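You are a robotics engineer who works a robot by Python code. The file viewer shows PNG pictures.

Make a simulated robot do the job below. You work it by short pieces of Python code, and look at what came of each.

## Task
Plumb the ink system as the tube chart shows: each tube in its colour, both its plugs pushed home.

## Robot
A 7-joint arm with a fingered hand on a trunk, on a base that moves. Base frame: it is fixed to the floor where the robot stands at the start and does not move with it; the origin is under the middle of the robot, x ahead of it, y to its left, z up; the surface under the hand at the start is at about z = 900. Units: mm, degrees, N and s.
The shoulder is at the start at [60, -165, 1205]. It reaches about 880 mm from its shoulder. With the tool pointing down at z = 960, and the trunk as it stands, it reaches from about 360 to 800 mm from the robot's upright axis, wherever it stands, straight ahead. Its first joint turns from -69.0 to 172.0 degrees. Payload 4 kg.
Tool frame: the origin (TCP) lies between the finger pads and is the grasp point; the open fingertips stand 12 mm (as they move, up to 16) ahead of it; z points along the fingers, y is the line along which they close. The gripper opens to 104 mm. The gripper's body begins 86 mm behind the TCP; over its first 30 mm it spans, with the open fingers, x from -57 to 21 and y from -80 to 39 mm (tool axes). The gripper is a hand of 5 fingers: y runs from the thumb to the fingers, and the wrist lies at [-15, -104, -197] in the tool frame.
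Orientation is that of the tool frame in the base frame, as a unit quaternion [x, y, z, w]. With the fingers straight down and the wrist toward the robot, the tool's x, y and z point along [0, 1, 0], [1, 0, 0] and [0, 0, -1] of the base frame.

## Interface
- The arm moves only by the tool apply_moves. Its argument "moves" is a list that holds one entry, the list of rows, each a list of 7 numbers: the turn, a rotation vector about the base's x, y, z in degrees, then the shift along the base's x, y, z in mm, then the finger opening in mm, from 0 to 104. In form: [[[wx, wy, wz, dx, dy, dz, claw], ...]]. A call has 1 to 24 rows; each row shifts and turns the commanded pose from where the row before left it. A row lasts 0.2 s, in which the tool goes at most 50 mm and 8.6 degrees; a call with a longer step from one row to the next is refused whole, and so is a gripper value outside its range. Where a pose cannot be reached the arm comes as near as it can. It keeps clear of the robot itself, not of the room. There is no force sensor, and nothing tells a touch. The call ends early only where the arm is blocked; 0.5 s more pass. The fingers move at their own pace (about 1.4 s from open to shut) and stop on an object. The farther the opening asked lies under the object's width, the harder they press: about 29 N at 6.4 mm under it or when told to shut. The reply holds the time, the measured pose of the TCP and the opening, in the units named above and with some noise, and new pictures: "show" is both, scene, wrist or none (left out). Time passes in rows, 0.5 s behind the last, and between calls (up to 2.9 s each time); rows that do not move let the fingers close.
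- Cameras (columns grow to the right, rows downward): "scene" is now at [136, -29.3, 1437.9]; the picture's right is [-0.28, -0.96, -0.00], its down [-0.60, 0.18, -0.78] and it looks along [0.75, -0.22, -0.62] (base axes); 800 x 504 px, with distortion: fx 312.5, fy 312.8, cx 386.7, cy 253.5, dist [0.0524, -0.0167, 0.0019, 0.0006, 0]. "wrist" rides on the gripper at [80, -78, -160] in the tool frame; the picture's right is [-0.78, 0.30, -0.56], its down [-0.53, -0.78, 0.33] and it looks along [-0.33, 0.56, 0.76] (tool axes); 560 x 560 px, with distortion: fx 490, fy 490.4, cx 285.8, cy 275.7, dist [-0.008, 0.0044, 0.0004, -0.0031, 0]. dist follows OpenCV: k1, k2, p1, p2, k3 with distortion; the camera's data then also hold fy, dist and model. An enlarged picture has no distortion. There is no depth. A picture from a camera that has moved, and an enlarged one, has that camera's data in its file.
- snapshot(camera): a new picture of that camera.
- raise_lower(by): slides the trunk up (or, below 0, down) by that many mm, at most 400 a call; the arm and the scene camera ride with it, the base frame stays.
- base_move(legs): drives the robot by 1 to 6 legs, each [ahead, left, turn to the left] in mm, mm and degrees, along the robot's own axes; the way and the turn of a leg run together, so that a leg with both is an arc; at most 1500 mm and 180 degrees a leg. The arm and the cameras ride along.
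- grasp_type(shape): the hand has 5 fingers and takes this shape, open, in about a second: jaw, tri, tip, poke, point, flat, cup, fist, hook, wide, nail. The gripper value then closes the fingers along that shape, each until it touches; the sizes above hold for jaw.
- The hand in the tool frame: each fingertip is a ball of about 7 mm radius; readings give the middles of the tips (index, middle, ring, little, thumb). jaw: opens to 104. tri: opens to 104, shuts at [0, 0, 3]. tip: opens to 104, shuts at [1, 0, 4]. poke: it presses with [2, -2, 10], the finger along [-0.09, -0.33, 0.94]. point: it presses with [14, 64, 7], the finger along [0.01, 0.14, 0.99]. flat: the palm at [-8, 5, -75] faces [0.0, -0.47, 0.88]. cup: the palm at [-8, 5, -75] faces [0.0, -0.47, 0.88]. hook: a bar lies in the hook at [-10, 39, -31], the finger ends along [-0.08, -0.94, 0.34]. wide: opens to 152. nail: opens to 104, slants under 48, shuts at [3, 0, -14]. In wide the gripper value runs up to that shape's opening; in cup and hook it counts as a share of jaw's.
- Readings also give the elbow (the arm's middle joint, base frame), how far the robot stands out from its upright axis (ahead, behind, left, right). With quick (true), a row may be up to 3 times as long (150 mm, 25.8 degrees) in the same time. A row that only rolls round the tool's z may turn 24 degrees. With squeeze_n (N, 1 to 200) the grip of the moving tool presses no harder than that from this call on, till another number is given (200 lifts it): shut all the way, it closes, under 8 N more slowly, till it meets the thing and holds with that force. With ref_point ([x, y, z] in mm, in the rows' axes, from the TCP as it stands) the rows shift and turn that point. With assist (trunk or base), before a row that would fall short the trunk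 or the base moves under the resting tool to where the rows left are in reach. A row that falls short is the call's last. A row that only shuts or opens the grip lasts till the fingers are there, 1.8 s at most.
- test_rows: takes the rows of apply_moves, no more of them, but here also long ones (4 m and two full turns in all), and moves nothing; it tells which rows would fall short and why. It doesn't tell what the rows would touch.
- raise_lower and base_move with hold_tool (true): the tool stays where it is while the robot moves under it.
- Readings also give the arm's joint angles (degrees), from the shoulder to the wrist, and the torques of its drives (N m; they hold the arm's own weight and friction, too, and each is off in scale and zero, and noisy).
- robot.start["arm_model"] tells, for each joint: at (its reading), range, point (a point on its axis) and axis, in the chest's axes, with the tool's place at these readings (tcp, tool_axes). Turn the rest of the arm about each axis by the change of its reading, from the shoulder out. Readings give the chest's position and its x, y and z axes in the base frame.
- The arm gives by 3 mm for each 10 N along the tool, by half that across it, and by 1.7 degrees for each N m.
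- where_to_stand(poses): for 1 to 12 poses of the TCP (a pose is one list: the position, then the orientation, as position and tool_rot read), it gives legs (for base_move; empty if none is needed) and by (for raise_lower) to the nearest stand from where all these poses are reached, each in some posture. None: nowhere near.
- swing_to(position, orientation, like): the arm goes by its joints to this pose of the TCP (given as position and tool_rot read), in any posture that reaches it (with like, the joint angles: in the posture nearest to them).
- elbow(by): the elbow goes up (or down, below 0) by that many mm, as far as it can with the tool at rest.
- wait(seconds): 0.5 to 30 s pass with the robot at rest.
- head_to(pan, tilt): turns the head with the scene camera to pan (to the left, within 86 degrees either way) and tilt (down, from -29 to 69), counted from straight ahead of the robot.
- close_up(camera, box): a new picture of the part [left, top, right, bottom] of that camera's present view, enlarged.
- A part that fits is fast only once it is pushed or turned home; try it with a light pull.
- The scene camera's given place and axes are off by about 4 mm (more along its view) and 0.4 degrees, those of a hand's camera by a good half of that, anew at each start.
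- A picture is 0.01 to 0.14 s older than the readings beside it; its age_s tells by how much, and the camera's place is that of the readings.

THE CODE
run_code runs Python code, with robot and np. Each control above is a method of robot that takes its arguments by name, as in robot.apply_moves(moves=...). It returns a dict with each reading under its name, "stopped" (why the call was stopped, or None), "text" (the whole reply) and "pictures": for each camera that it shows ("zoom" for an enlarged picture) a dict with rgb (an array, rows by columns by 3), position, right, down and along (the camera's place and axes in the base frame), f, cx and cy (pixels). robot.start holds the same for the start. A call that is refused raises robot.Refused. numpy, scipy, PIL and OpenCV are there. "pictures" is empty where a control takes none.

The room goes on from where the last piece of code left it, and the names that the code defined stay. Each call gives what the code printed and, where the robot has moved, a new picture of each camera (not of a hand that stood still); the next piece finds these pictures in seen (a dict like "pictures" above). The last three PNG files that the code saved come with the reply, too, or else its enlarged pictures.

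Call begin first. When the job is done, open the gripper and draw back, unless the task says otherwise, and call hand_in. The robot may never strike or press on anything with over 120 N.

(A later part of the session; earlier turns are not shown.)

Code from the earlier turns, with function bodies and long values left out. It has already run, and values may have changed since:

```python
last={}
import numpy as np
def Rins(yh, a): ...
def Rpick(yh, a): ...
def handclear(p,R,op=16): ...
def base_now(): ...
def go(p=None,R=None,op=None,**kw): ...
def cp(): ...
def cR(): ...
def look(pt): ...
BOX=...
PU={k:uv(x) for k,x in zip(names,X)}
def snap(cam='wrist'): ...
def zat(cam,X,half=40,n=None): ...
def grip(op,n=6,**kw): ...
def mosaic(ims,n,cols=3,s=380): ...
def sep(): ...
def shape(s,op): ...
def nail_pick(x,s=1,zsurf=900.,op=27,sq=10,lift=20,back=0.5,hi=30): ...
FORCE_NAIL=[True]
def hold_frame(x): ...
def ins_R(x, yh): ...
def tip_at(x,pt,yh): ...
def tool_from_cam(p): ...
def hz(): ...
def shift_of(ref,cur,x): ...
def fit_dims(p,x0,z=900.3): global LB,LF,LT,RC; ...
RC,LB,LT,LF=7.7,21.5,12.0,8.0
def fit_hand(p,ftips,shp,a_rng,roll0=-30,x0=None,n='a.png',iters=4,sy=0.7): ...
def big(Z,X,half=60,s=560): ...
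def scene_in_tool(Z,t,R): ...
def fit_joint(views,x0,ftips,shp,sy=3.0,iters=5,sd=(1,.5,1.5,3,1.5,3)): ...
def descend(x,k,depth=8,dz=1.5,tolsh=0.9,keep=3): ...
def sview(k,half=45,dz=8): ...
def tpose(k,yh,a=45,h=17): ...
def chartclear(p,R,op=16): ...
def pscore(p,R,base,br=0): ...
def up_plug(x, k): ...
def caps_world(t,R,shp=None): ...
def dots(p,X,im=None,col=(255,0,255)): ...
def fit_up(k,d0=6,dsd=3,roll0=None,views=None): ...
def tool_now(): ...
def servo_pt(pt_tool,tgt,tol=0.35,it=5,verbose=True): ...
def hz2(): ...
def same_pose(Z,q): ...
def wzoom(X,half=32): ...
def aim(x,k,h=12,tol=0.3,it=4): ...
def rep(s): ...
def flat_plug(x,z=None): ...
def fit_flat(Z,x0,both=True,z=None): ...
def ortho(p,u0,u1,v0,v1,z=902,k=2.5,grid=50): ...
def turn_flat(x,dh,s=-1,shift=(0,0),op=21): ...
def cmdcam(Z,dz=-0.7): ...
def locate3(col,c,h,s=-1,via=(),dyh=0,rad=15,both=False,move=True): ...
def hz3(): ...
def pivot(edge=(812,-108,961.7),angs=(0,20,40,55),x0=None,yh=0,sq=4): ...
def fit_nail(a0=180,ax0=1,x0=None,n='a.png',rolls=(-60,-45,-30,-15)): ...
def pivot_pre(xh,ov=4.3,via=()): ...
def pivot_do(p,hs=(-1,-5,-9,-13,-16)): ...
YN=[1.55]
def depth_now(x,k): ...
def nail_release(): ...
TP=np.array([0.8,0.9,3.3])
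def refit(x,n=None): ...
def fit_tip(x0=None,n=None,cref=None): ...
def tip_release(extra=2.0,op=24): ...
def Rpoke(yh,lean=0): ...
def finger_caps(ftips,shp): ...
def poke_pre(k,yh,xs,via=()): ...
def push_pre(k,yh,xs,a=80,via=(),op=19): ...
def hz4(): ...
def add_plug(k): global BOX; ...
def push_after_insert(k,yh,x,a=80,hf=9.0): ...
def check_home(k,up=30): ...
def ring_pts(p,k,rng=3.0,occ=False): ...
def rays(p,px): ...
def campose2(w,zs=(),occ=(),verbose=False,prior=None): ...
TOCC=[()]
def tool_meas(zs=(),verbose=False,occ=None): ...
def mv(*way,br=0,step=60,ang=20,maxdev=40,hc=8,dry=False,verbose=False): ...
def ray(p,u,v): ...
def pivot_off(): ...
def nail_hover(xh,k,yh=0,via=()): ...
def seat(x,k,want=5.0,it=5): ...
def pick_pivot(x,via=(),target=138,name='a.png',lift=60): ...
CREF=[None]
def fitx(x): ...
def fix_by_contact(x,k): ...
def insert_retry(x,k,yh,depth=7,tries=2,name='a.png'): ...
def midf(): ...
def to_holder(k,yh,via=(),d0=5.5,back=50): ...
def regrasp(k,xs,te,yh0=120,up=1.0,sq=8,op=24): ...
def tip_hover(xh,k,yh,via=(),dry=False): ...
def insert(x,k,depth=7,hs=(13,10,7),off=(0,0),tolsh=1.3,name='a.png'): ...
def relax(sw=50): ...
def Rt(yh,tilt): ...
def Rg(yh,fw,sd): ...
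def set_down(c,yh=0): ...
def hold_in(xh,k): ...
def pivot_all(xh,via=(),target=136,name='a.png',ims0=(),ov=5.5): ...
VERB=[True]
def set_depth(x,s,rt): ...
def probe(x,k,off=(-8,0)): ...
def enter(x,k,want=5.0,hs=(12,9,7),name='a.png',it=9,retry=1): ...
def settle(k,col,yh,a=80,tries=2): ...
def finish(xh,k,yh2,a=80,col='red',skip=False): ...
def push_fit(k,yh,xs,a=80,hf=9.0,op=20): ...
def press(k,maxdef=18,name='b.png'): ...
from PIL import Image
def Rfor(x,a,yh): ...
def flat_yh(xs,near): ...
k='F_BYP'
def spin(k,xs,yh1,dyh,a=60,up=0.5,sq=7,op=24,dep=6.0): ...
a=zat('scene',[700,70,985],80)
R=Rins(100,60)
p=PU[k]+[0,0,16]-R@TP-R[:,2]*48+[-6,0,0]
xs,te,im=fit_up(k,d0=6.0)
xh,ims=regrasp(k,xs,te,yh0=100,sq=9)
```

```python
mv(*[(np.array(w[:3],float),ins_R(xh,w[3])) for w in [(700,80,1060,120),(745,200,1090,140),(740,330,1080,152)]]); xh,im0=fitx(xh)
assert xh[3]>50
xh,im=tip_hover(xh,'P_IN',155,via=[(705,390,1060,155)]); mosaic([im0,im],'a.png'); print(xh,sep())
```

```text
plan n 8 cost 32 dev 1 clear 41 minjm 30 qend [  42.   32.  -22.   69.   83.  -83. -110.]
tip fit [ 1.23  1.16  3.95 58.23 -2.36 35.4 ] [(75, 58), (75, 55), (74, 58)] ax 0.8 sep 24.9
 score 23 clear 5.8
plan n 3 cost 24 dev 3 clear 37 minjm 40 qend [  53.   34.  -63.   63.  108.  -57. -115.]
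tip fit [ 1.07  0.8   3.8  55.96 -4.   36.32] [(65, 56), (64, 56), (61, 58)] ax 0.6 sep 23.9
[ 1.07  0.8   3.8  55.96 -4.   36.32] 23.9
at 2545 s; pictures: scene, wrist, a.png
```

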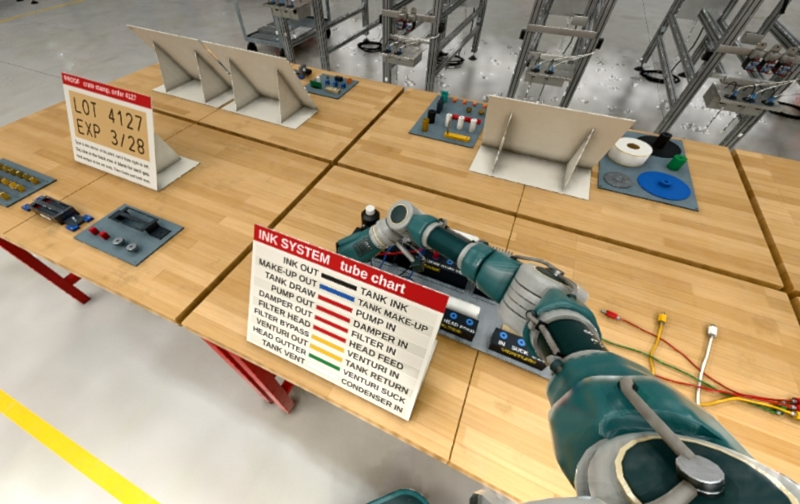

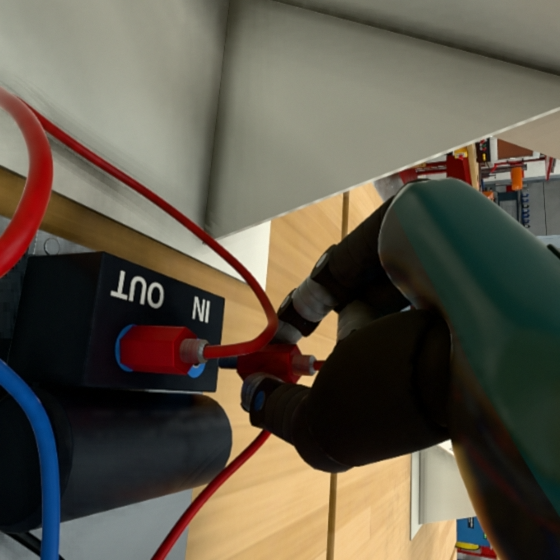

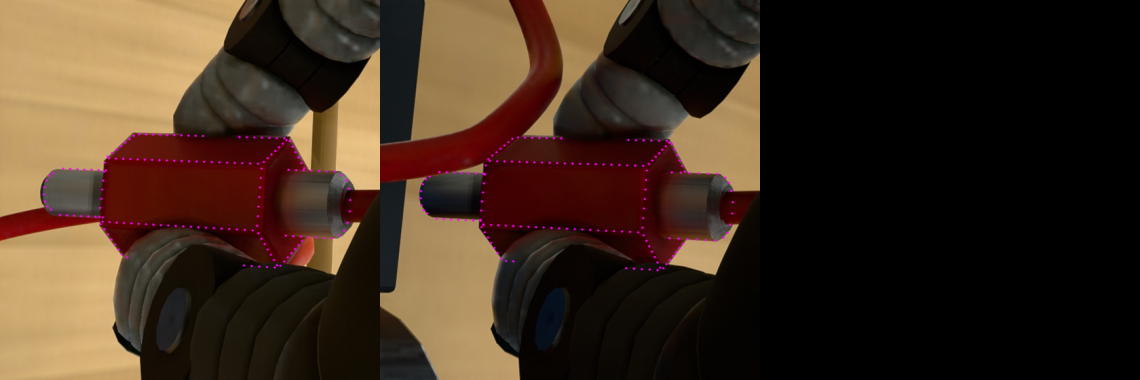

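```python
k='P_IN'; p,R=tip_at(xh,PU[k]+[0,0,14],171); print(pscore(p,R,base_now()),handclear(p-[0,0,20],R,13).min()); go(p,R,step=5); xh,im=fitx(xh); TOCC[0]=()
Zm=zat('wrist',PU[k],22); t,Rm,n,q=tool_meas([Zm],verbose=True); print(t+Rm@hold_frame(xh)[0]-PU[k],n); mosaic([im,Zm['rgb']],'a.png',s=500)
```

```text
19.700273881704078 6.198075523281659
tip fit [ 1.17  0.81  3.87 54.16 -4.47 36.06] [(69, 54), (69, 54), (69, 54)] ax 0.7 sep 23.9
  campose2 {'P_IN': 40, 'P_OUT': 22} [ 1.34  1.31  0.32  0.05 -0.03  0.04  0.02 -0.01] med 0.60
[ 0.81 -0.32 11.56] 1.6
at 2549 s; pictures: scene, wrist, a.png
```

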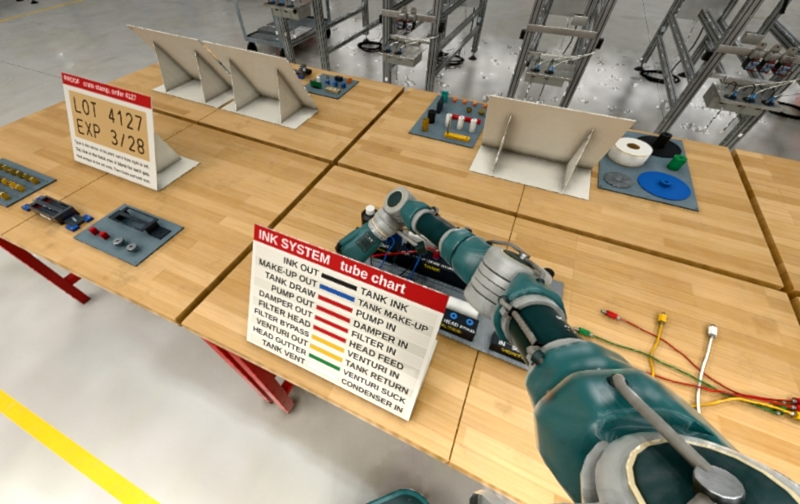

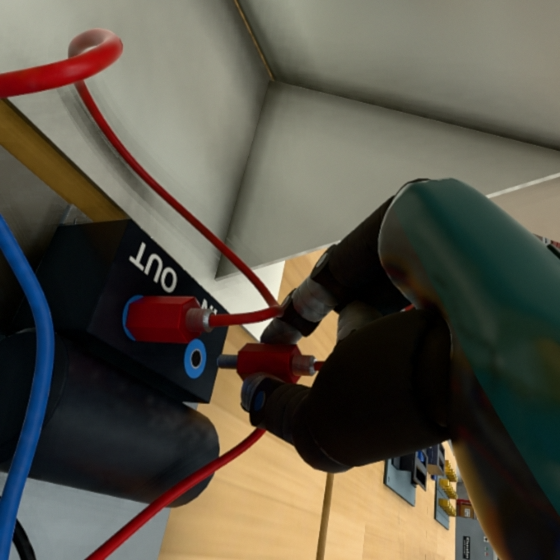

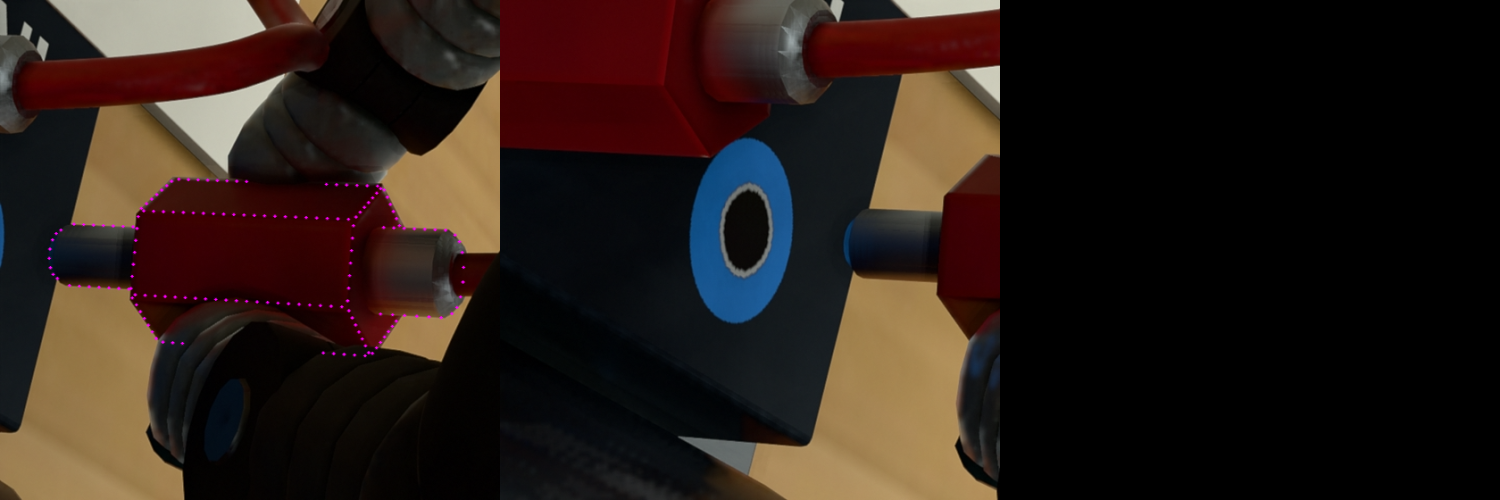

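```python
p,R=tip_at(xh,PU[k]+[0,0,14],171); go(p,R,step=5); VERB[0]=False
xh,ok=enter(xh,k,want=4.8); print(ok,xh,sep())
```

```text
bias [ 0.27  1.23 -2.22] sd [0.33 0.17 0.11] n 1.6 tilt [0.11 0.04]
  h 4 [ 0.61 -0.76  4.95] 1.1
  h 3 [0.09 0.37 2.54] 1.1
  tip [ 0.15 -0.67 -0.96] depth 1.2 tilt [-0.2 -0.3] slip 0.0 defl 0.9 1.1
  tip [-0.06 -0.24 -1.7 ] depth 1.8 tilt [0.2 0.4] slip 0.5 defl 1.1 1.1
  tip [ 0.03 -0.03 -2.37] depth 2.4 tilt [0.1 1.7] slip 0.8 defl 1.5 1.0
  tip [ 0.    0.03 -3.74] depth 3.6 tilt [ 0.3 -3.4] slip 1.0 defl 1.3 1.1
  tip [ 0.23 -0.7  -5.1 ] depth 5.4 tilt [1.5 0.2] slip 0.9 defl 1.5 0.8
True [ 0.63  0.84  3.12 54.53 -5.87 34.78] 23.200000000000003
at 2556 s; pictures: scene, wrist, a.png
```

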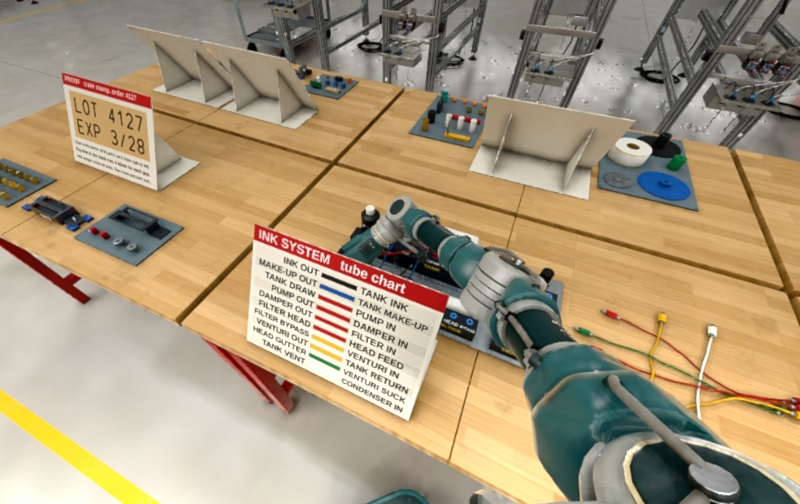

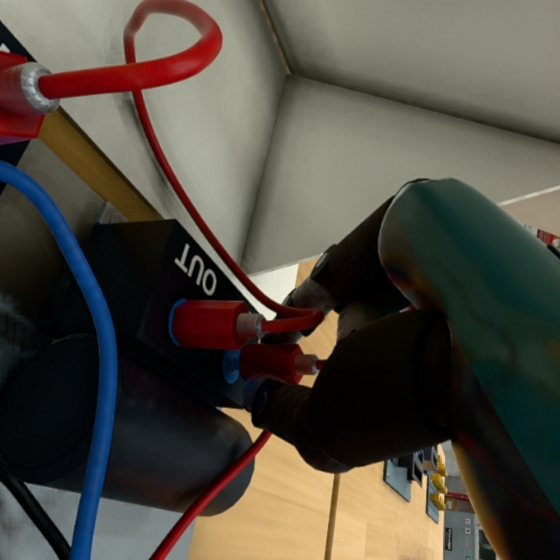

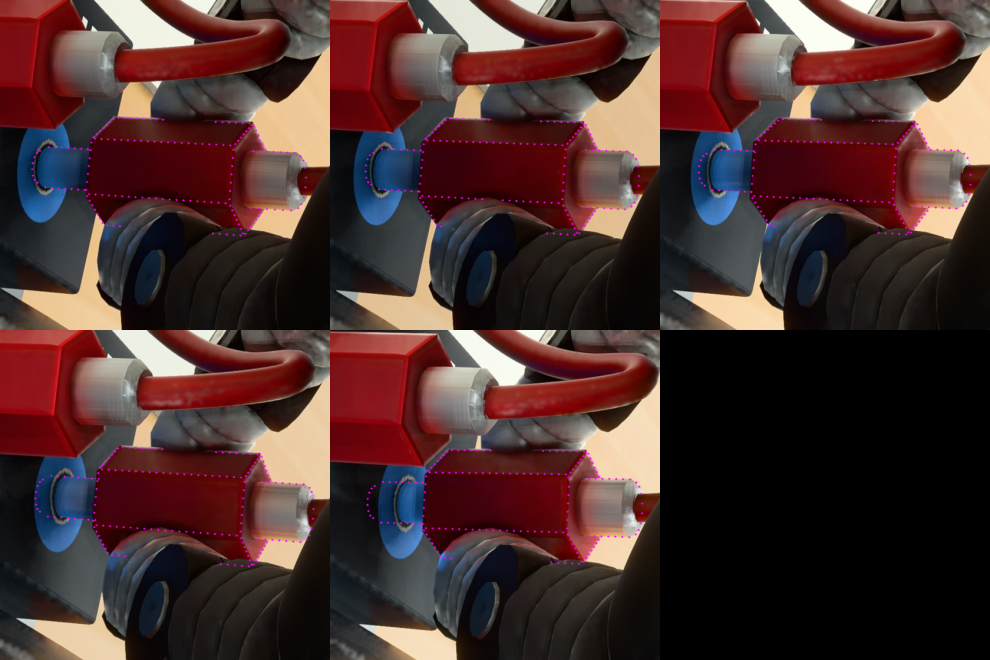

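```python
for a in (72,80):
  for yh in (140,150,160,170):
    R=Rins(yh,a); p=PU[k]+[0,0,30]-R@TP; print(a,yh,round(pscore(p,R,base_now())),round(pscore(p+[0,0,25],R,base_now())),round(pscore(p-[0,0,25],R,base_now())),handclear(p-[0,0,5],R,20).min().round(1))
TOCC[0]=(k,); go(cp()+[0,0,-1.5],step=1); go(cp()+[0,0,3]); grip(17,5); grip(21,3); a1=snap()['rgb']
R=Rins(162,76); go(PU[k]+[0,0,48]-R@TP,R,step=5)
xs,te,im=fit_up(k,d0=5.9,dsd=0.6); mosaic([a1,im],'a.png',s=500)
```

```text
72 140 26 29 21 13.3
72 150 26 29 20 14.8
72 160 23 28 17 14.8
72 170 10 18 -99 14.8
80 140 27 29 21 14.8
80 150 22 27 15 14.8
80 160 7 16 -99 14.8
80 170 -99 -99 -99 14.8
standing P_IN [-0.35 -0.62  4.57  3.97 -0.15 40.02] [66, 65, 64, 61] rings 1.1 tool err [ 1.24  0.57 -1.4 ]
at 2562 s; pictures: scene, wrist, a.png
```

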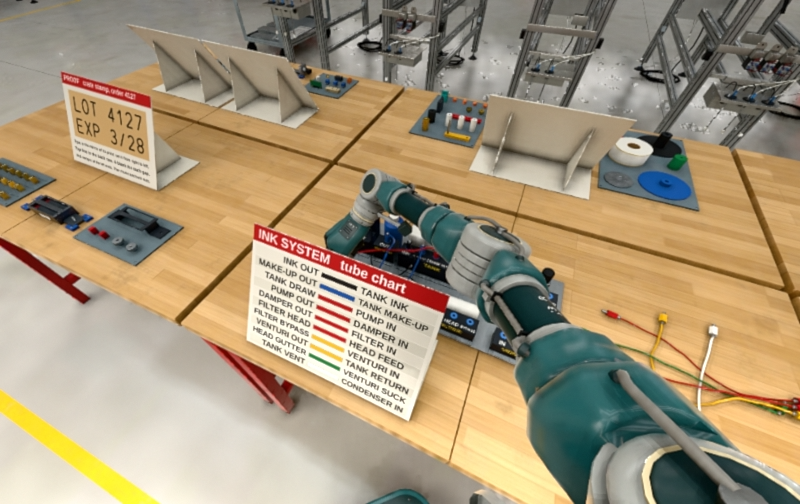

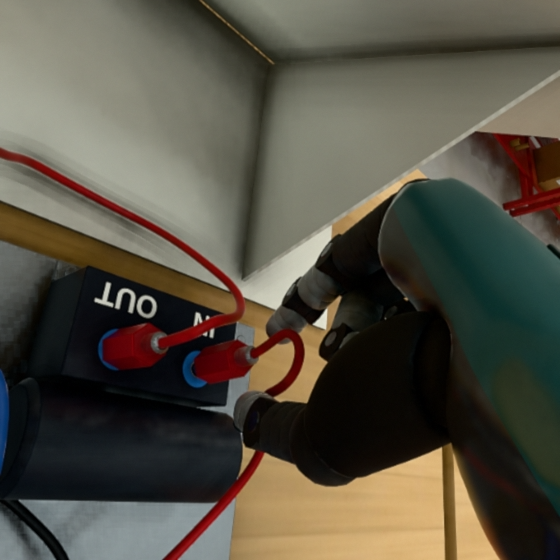

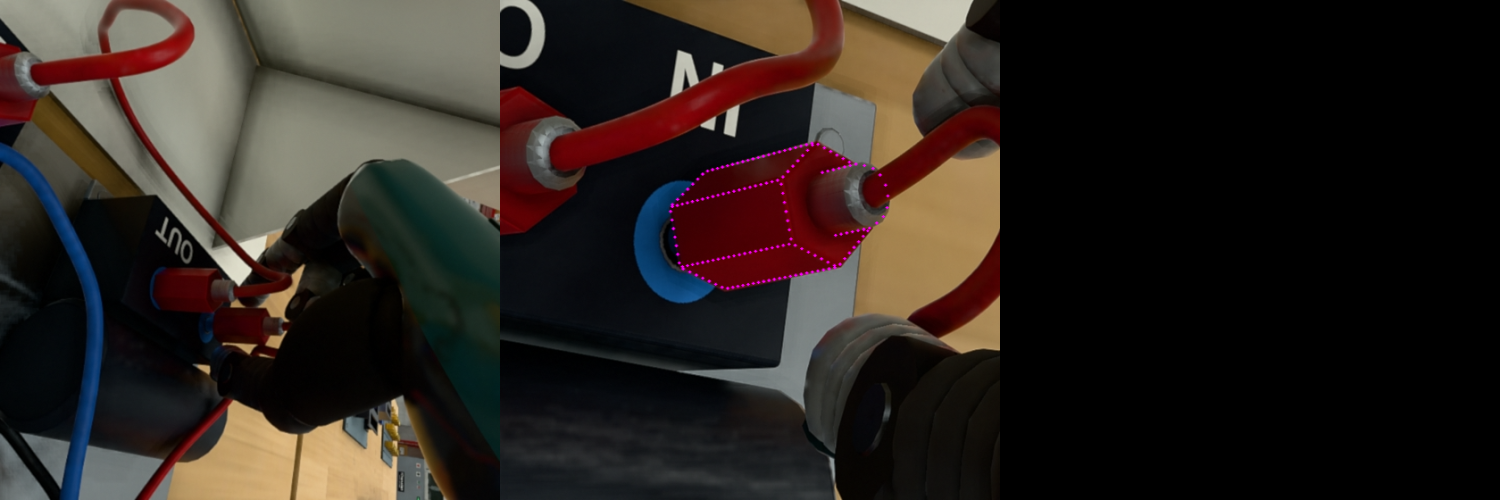

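```python
print(pscore(PU[k]+[0,0,5]-Rins(156,75)@TP,Rins(156,75),base_now()))
print(settle(k,'red',156,75,tries=1))
```

```text
18.32784281540155
standing P_IN [-0.33 -0.08  5.7   4.67 -0.97 41.44] [63, 62, 61, 24] rings 1.1 tool err [ 1.23  0.55 -1.38]
 bias [ 0.46 -0.53  0.03] 2
standing P_IN [-0.18  0.09  5.8   5.97 -0.77 39.53] [70, 69, 66, 65] rings 0.8 tool err [-0.02  0.27 -0.87]
  ferrule x 1.2 y 1.5
standing P_IN [-0.06  0.23  5.86  6.47 -0.94 40.05] [66, 64, 63, 61] rings 0.9 tool err [ 0.59  0.81 -0.77]
  ferrule x 0.8 y 2.1
 press sep 14.1 0.0
   -3 [-2.7  0.4 15.1] 0.9 defl 2.9 F 5.5 14.1
   -5.5 [-1.3  1.2 13.3] 1.0 defl 3.7 F 3.4 14.1
   -8 [-1.4  1.8 11.8] 0.9 defl 4.7 F 5.8 14.1
   -10 [-1.6  1.   9.6] 0.8 defl 4.4 F 1.5 14.1
   -12 [-1.2  1.3  7.7] 0.5 defl 4.6 F 8.6 14.1
   -14 [-0.8  1.7  8.3] 0.5 defl 7.1 F 3.1 14.1
   -16 [-4.   1.4  7.1] 0 defl 7.9 F 8.5 14.1
   -18 [-4.   1.6  6.9] 0 defl 9.8 F 12.8 14.5
   -20 [-1.1  2.5  8. ] 0.8 defl 12.9 F 11.9 14.5
home True
standing P_IN [-0.06 -0.07 10.47  1.27  3.05 36.93] [62, 62, 61, 60] rings 0.8 tool err [-1.09  0.41 -1.12]
DONE P_IN
True
at 2584 s; pictures: scene, wrist, b.png, c.png
```

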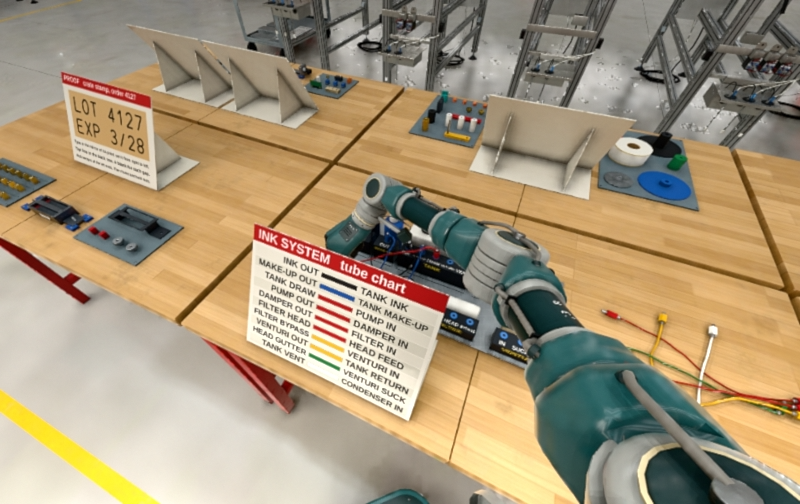

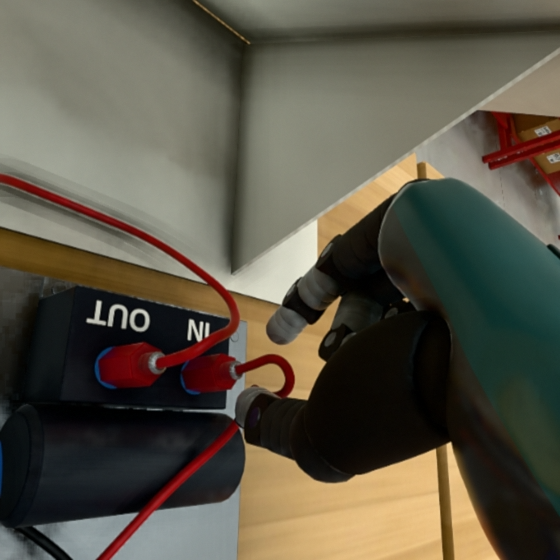

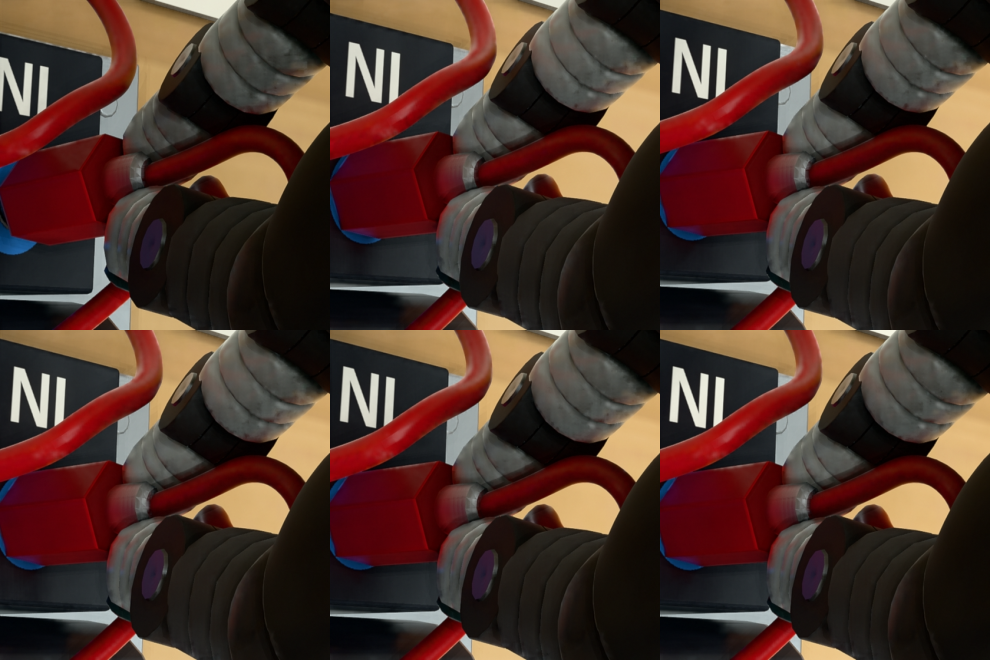

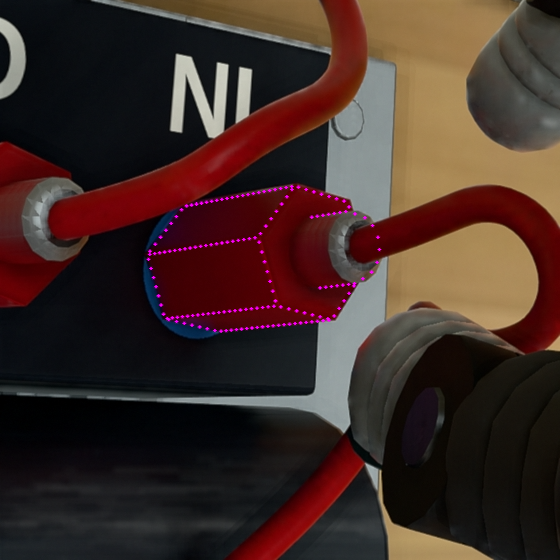

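```python
go(cp()+[0,0,50],step=12)
mv(([740,330,1110.],Rins(150,70)),([740,150,1120.],Rins(110,70)),([700,-100,1130.],Rpick(40,0)),([690,-330,1200.],Rpick(10,0)))
look([720,-400,900]); w=snap(); s_=snap('scene')
Image.fromarray(ortho(w,480,1000,-700,-130,k=1.8)).save('a.png')
```

```text
plan n 16 cost 80 dev 3 clear 45 minjm 22 qend [-40.  36.  91. 108.  64. -92. -12.]
at 2605 s; pictures: scene, wrist, a.png
```

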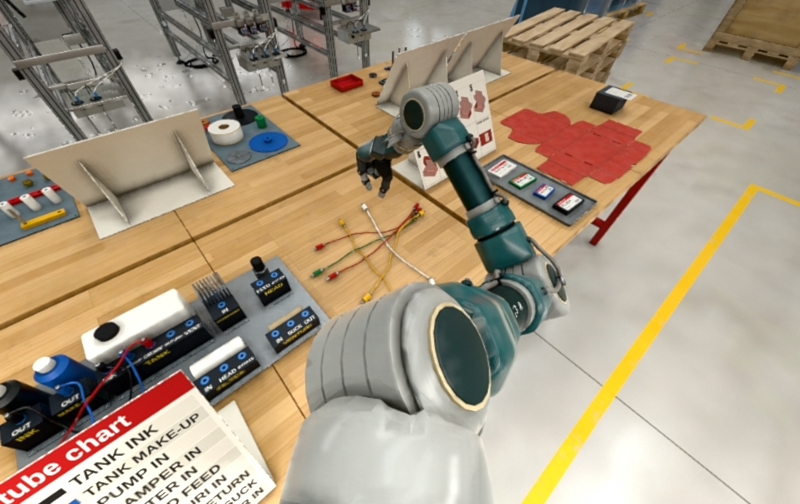

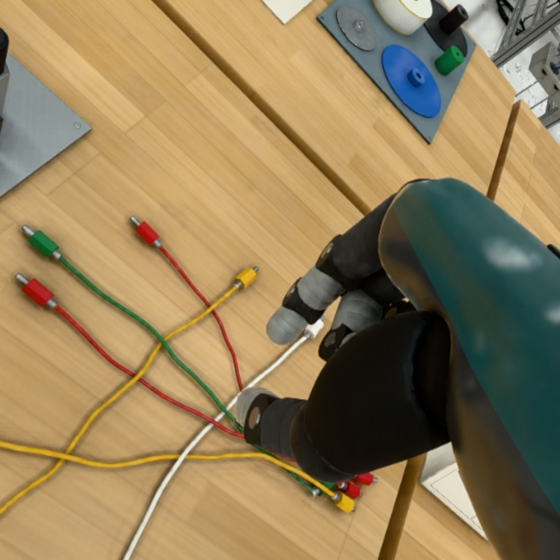

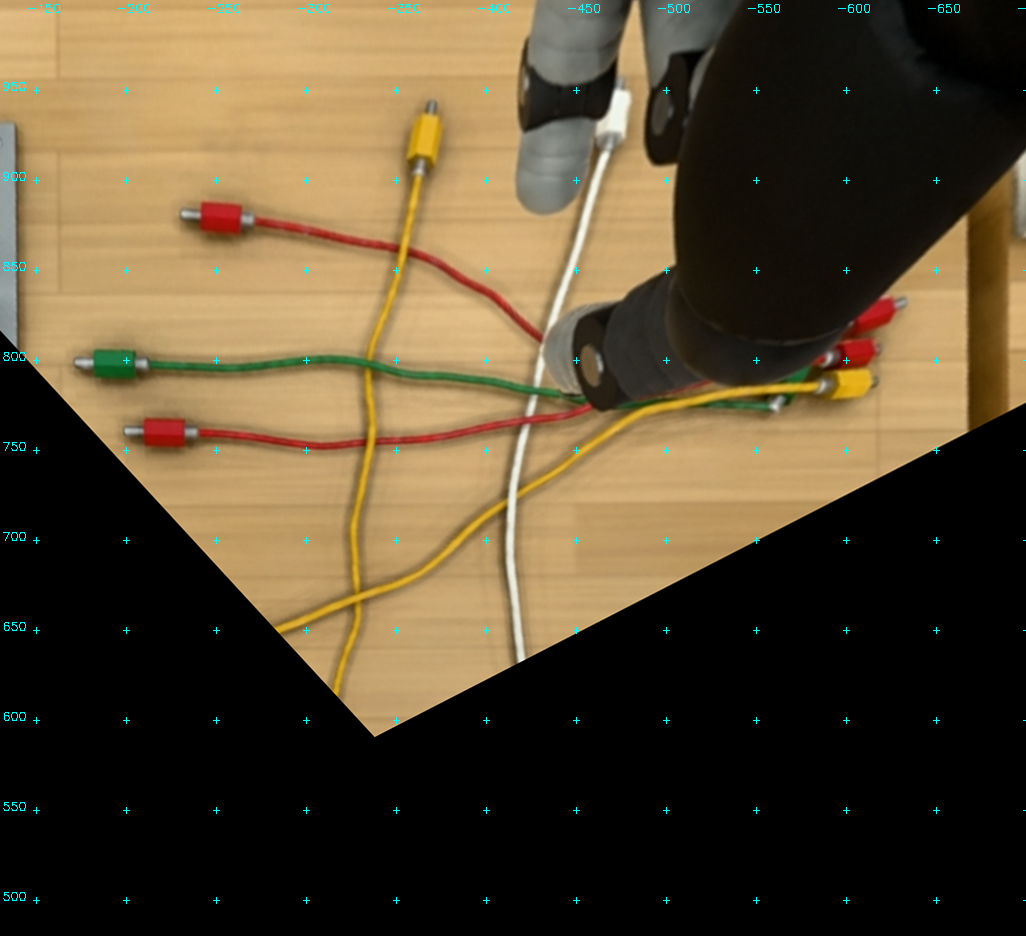

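```python
BOX0=BOX.copy()
xt=np.array([1,0.5,4,58,0,30.]); xn=np.array([1,0.1,-11.5,140,0,-33.])
def plugbox(k): u,v,z=PU[k]; return [[u-7,u+7,v-7,v+7,z,z+22],[u-4,u+4,v-4,v+4,z,z+32]]
def tryport(k,others,x_,yhs,op):
    global BOX
    BOX=np.vstack([BOX0]+[plugbox(o) for o in others]); s=''
    for yh in yhs:
        p,R=tip_at(x_,PU[k]+[0,0,-5],yh); s+=' | %d: %d %.0f'%(yh,pscore(p,R,base_now()),handclear(p,R,op).min())
    BOX=BOX0; print(k,others,s)
tryport('T_RET',['T_VENT'],xt,(70,85,100,115,130),20)
tryport('T_RET',[],xt,(70,85,100,115,130),20)
tryport('T_VENT',['T_RET'],xt,(70,85,100,115,130),20)
tryport('C_IN',['T_VENT'],xt,(70,85,100,115,130),20)
tryport('H_FEED',[],xt,(70,85,100,115,130),20)
tryport('H_GUT',['H_FEED'],xt,(70,85,100,115,130),20)
tryport('D_OUT',[],xt,(115,130,145,160),20)
tryport('F_IN',['D_OUT'],xt,(100,115,130,145,160),20)
tryport('F_HEAD',['F_IN','F_BYP'],xt,(85,100,115,130,145,160),20)
```

```text
T_RET ['T_VENT']  | 70: 29 1 | 85: 29 1 | 100: 29 -4 | 115: 29 -4 | 130: 29 -5
T_RET []  | 70: 29 1 | 85: 29 2 | 100: 29 5 | 115: 29 3 | 130: 29 -5
T_VENT ['T_RET']  | 70: 29 1 | 85: 29 2 | 100: 29 5 | 115: 29 3 | 130: 29 -2
C_IN ['T_VENT']  | 70: 29 2 | 85: 29 7 | 100: 29 4 | 115: 29 -0 | 130: 29 -4
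H_FEED []  | 70: 29 12 | 85: 29 12 | 100: 29 9 | 115: 29 4 | 130: 29 -3
H_GUT ['H_FEED']  | 70: 29 1 | 85: 29 2 | 100: 29 5 | 115: 29 11 | 130: 29 12
D_OUT []  | 115: 5 -1 | 130: 23 9 | 145: 29 7 | 160: 29 5
F_IN ['D_OUT']  | 100: 23 11 | 115: 29 11 | 130: 29 11 | 145: 29 11 | 160: 29 11
F_HEAD ['F_IN', 'F_BYP']  | 85: 29 1 | 100: 29 -5 | 115: 29 -5 | 130: 29 1 | 145: 29 9 | 160: 29 11
at 2605 s; pictures: none, as the robot has not moved
```

```python
mv(([730,-560,1080.],Rpick(0,0))); w=snap(); Z=zat('wrist',[790,-520,903],130)
Image.fromarray(ortho(Z,700,880,-660,-400,k=4,z=903)).save('a.png')
```

```text
plan n 5 cost 25 dev 2 clear 107 minjm 25 qend [-41.  51.  93.  45.  66. -69. -48.]
at 2611 s; pictures: scene, wrist, a.png
```

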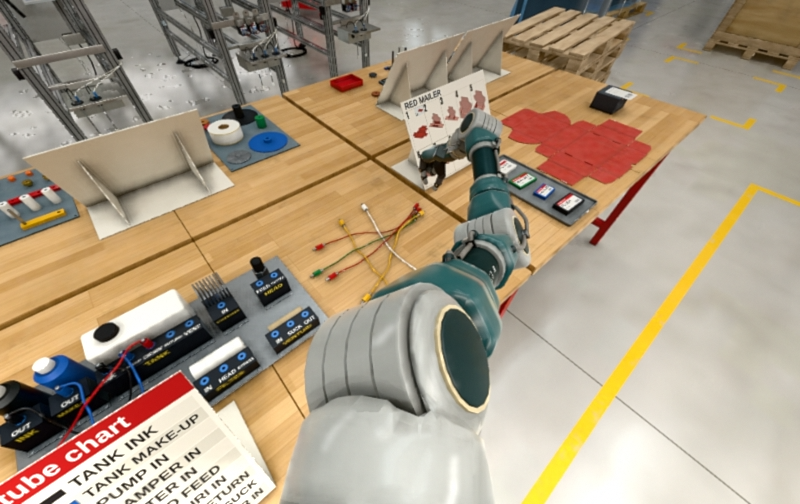

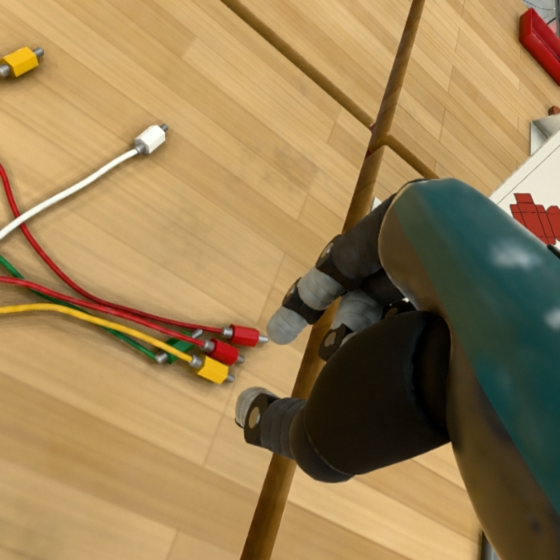

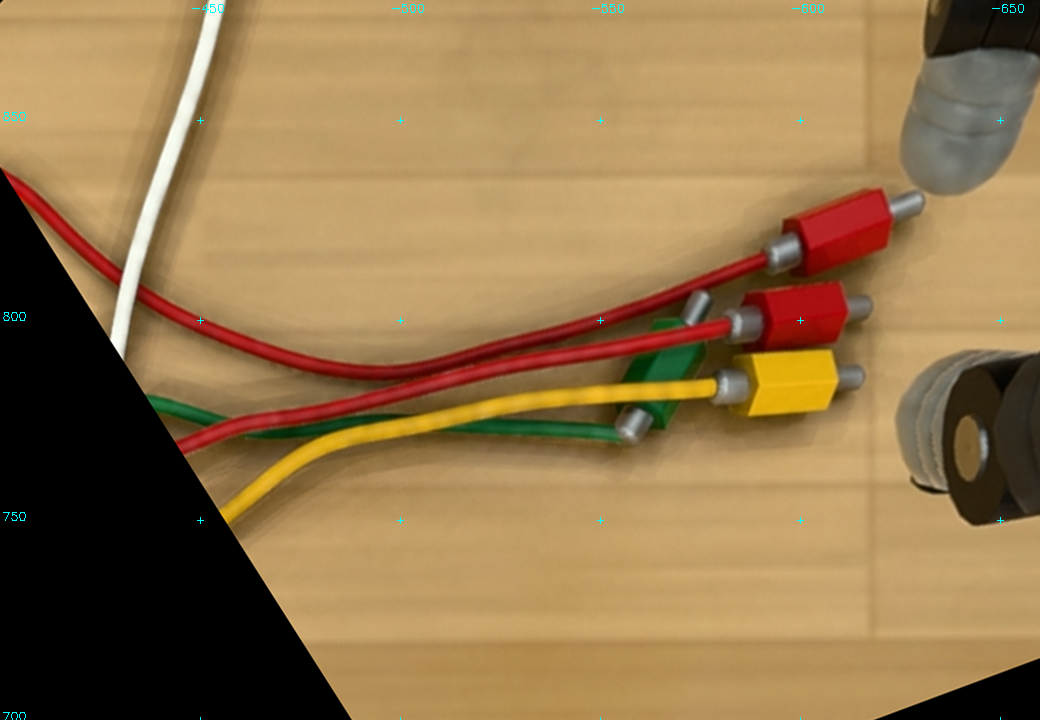

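```python
b=base_now()
def bestR(p,yhs=range(-40,81,15),fws=range(0,61,10),sds=(-20,0,20),n=3):
    L=[(round(pscore(p,Rg(y,f,s),b),1)-0.1*f-0.1*abs(s),y,f,s) for y in yhs for f in fws for s in sds]; L.sort(reverse=True); return L[:n]
for p in ([755,-280,1150],[750,-300,1310],[640,-280,1315],[530,-260,1315],[500,-260,1315],[530,-170,1200],[570,-70,1060]):
    print(p,bestR(np.array(p,float)))
for yh in (-40,-25,0): print(yh,pscore([585,-30,895],Rpick(yh,0),b),handclear(np.array([585,-30,895.]),Rpick(yh,0),25)[2:].min())
for yh in (140,155,180): print(yh,pscore([585,-30,895],Rpick(yh,0),b))
shape('nail',25); FORCE_NAIL[0]=True; YN[0]=0.2; VERB[0]=True
x,im=locate3('red',(758,-223),90,s=1,via=[([730,-350,1060.],Rpick(0,0))],both=True); print(x); Image.fromarray(im).save('a.png')
```

```text
[755, -280, 1150] [(np.float64(28.0), 5, 20, 0), (np.float64(28.0), 5, 10, 0), (np.float64(27.8), 20, 20, 0)]
[750, -300, 1310] [(np.float64(25.5), 20, 40, 0), (np.float64(25.0), 20, 50, 0), (np.float64(24.4), 35, 50, 0)]
[640, -280, 1315] [(np.float64(23.2), 35, 60, 0), (np.float64(22.2), 35, 50, 0), (np.float64(21.5), 50, 60, -20)]
[530, -260, 1315] [(np.float64(16.4), 35, 60, 0), (np.float64(15.8), 20, 60, 20), (np.float64(15.5), 35, 50, 0)]
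[500, -260, 1315] [(np.float64(14.7), 35, 50, 0), (np.float64(14.399999999999999), 35, 60, 0), (np.float64(14.0), 20, 50, 20)]
[530, -170, 1200] [(np.float64(13.399999999999999), 65, 60, 0), (np.float64(13.3), 65, 50, 0), (np.float64(12.899999999999999), 65, 40, 0)]
[570, -70, 1060] [(np.float64(20.0), 80, 30, 0), (np.float64(19.5), 80, 40, 0), (np.float64(19.5), 80, 20, 0)]
-40 24.64106152108251 -7.5
-25 24.51243748275232 -7.5
0 23.35007622680127 -7.5
140 29.999999999999996
155 29.999999999999996
180 29.999999999999996
plan n 7 cost 30 dev 3 clear 88 minjm 28 qend [-27.  28.  52.  97.  36. -62.   3.]
flat [ 756.54 -219.89   88.42] [97, 74]
flat [ 757.42 -220.28   88.73] [98]
flat [ 758.26 -220.74   88.36] [97]
[ 757.4 -220.3   88.5]
at 2625 s; pictures: scene, wrist, a.png
```

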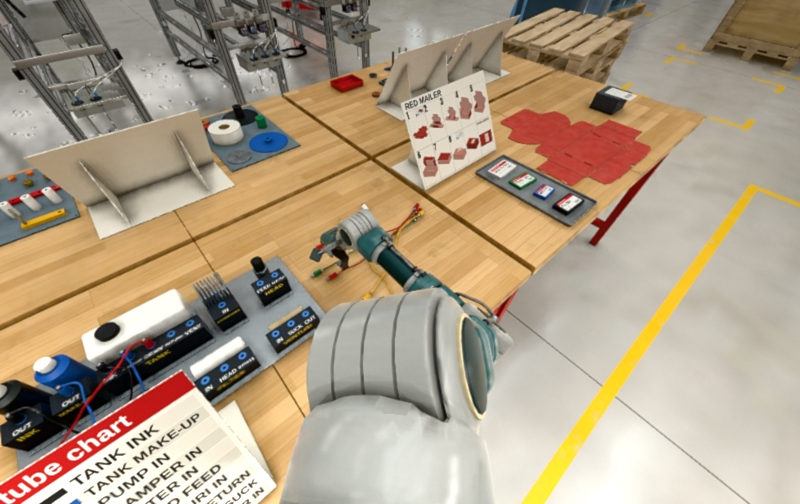

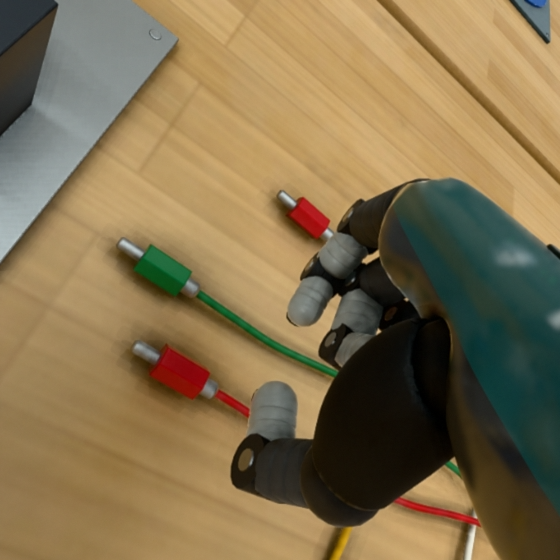

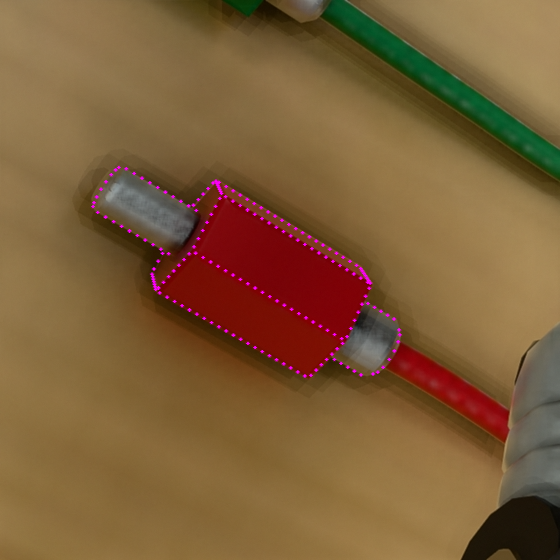

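```python
x2=turn_flat(x,8,s=1,shift=(-20,-3)); print(x2)
shape('nail',25); FORCE_NAIL[0]=True
x,im=locate3('red',x2[:2],x2[2],s=1,move=False); print(x); Image.fromarray(im).save('a.png')
```

```text
sep 24.799999999999997
[ 734.75 -223.42   96.5 ]
flat [ 734.26 -223.62  100.25] [100]
flat [ 735.21 -223.58  100.37] [101]
flat [ 735.18 -223.29  100.43] [102]
[ 734.88 -223.5   100.35]
at 2643 s; pictures: scene, wrist, a.png
```

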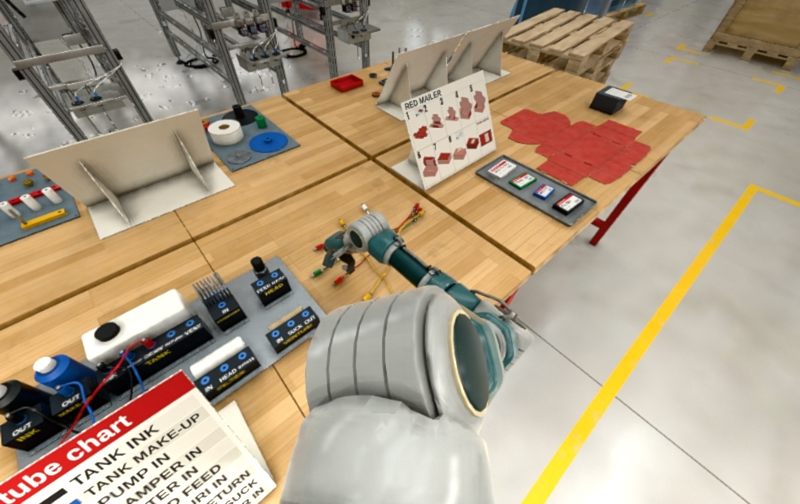

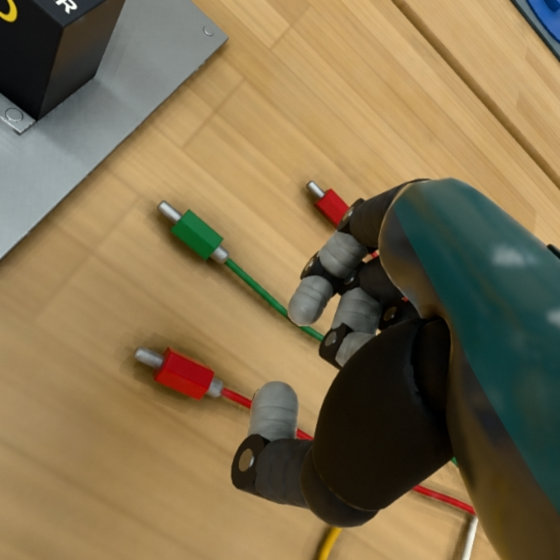

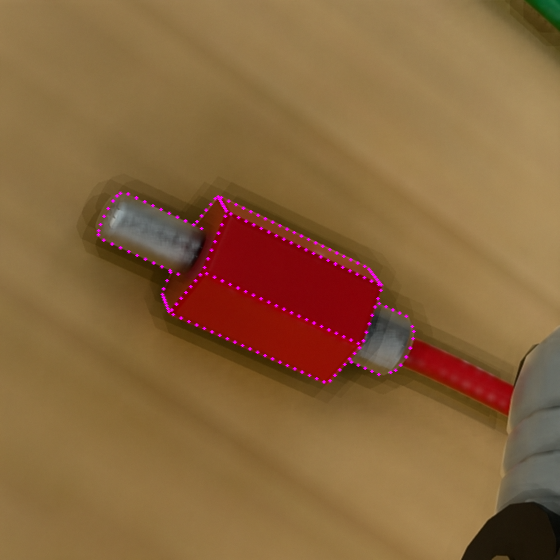

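```python
ok=nail_pick(x,s=1,back=0.5,lift=40,sq=8,op=25); assert ok
mv(([742,-238,1020.],Rpick(10,0)),([750,-270,1150.],Rg(10,20,0))); print(sep()); a=zat('scene',[770,-400,950],260)['rgb']; Image.fromarray(a).save('a.png')
```

```text
nail F 3.4 sep 26.6 -> 25.4 [[3.0, 11.2, -14.3], [1.9, -14.2, -15.5]]
plan n 5 cost 8 dev 1 clear 49 minjm 24 qend [-42.  27.  74. 113.  61. -56.  -9.]
25.4
at 2658 s; pictures: scene, wrist, a.png
```

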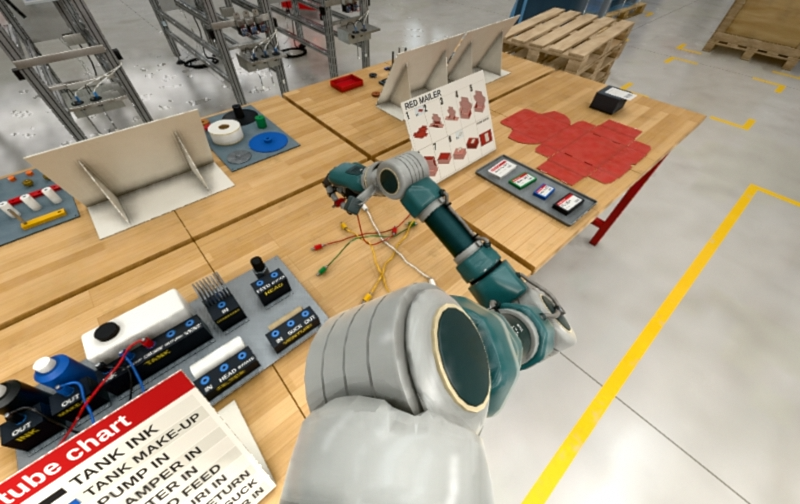

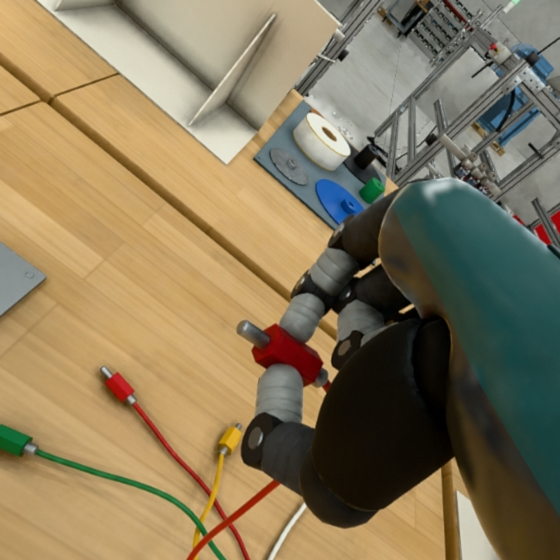

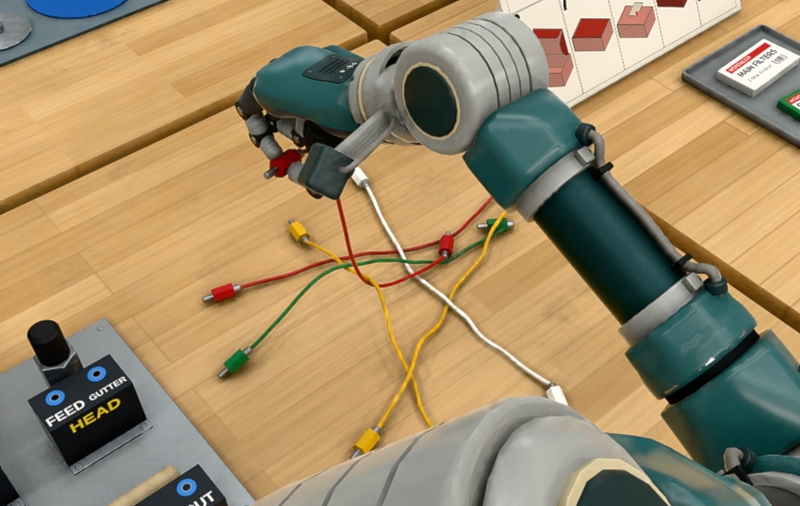

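```python
mv(([755,-320,1240.],Rg(15,30,0)),([755,-350,1320.],Rg(20,40,0))); print(sep()); a=zat('scene',[770,-380,1000],260)['rgb']; Image.fromarray(a).save('a.png')
```

```text
plan n 4 cost 14 dev 1 clear 242 minjm 26 qend [-36.  36. 100.  99.  90. -68. -34.]
23.0
at 2662 s; pictures: scene, wrist, a.png
```

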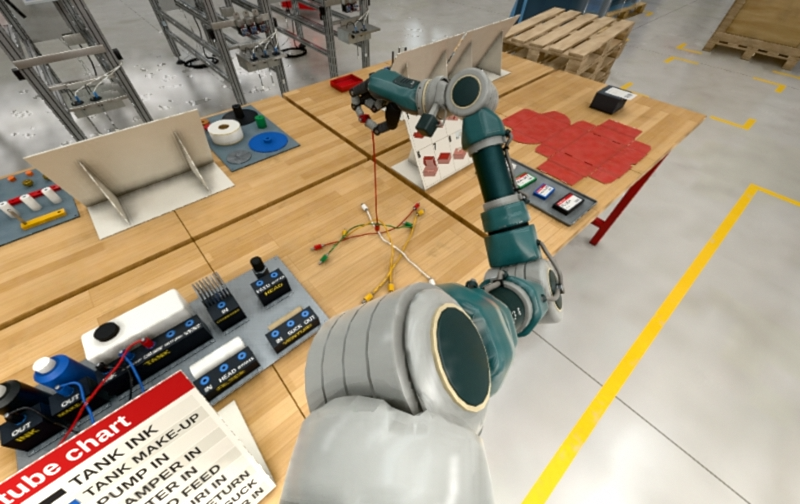

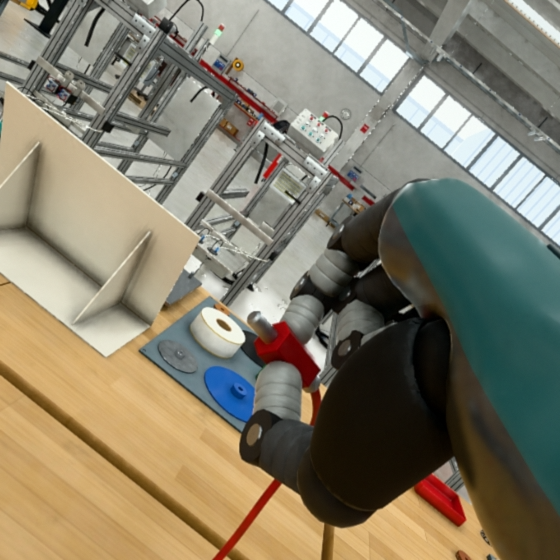

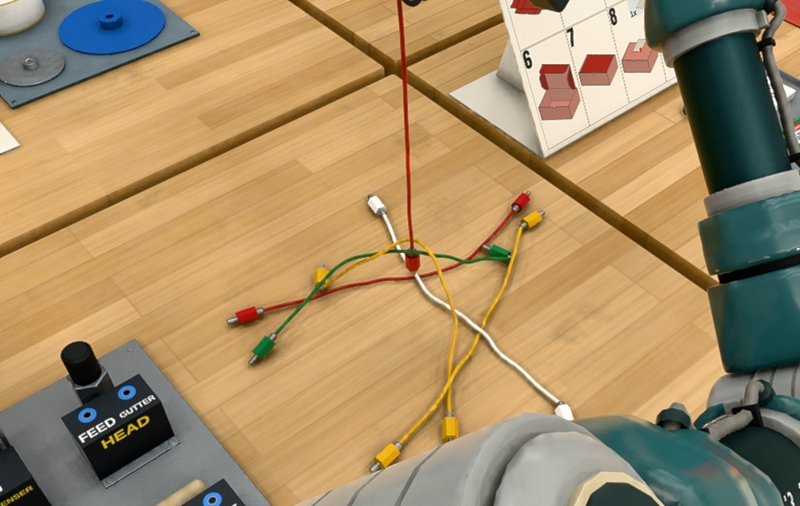

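```python
a=robot.close_up(camera='scene',box=[340,205,420,255])['pictures']['zoom']['rgb']; Image.fromarray(a).save('a.png'); print(cp(),last['trunk travel left (down, up)'])
```

```text
[ 755. -350. 1320.] [-905.0, 5.0]
at 2663 s; pictures: a.png
```

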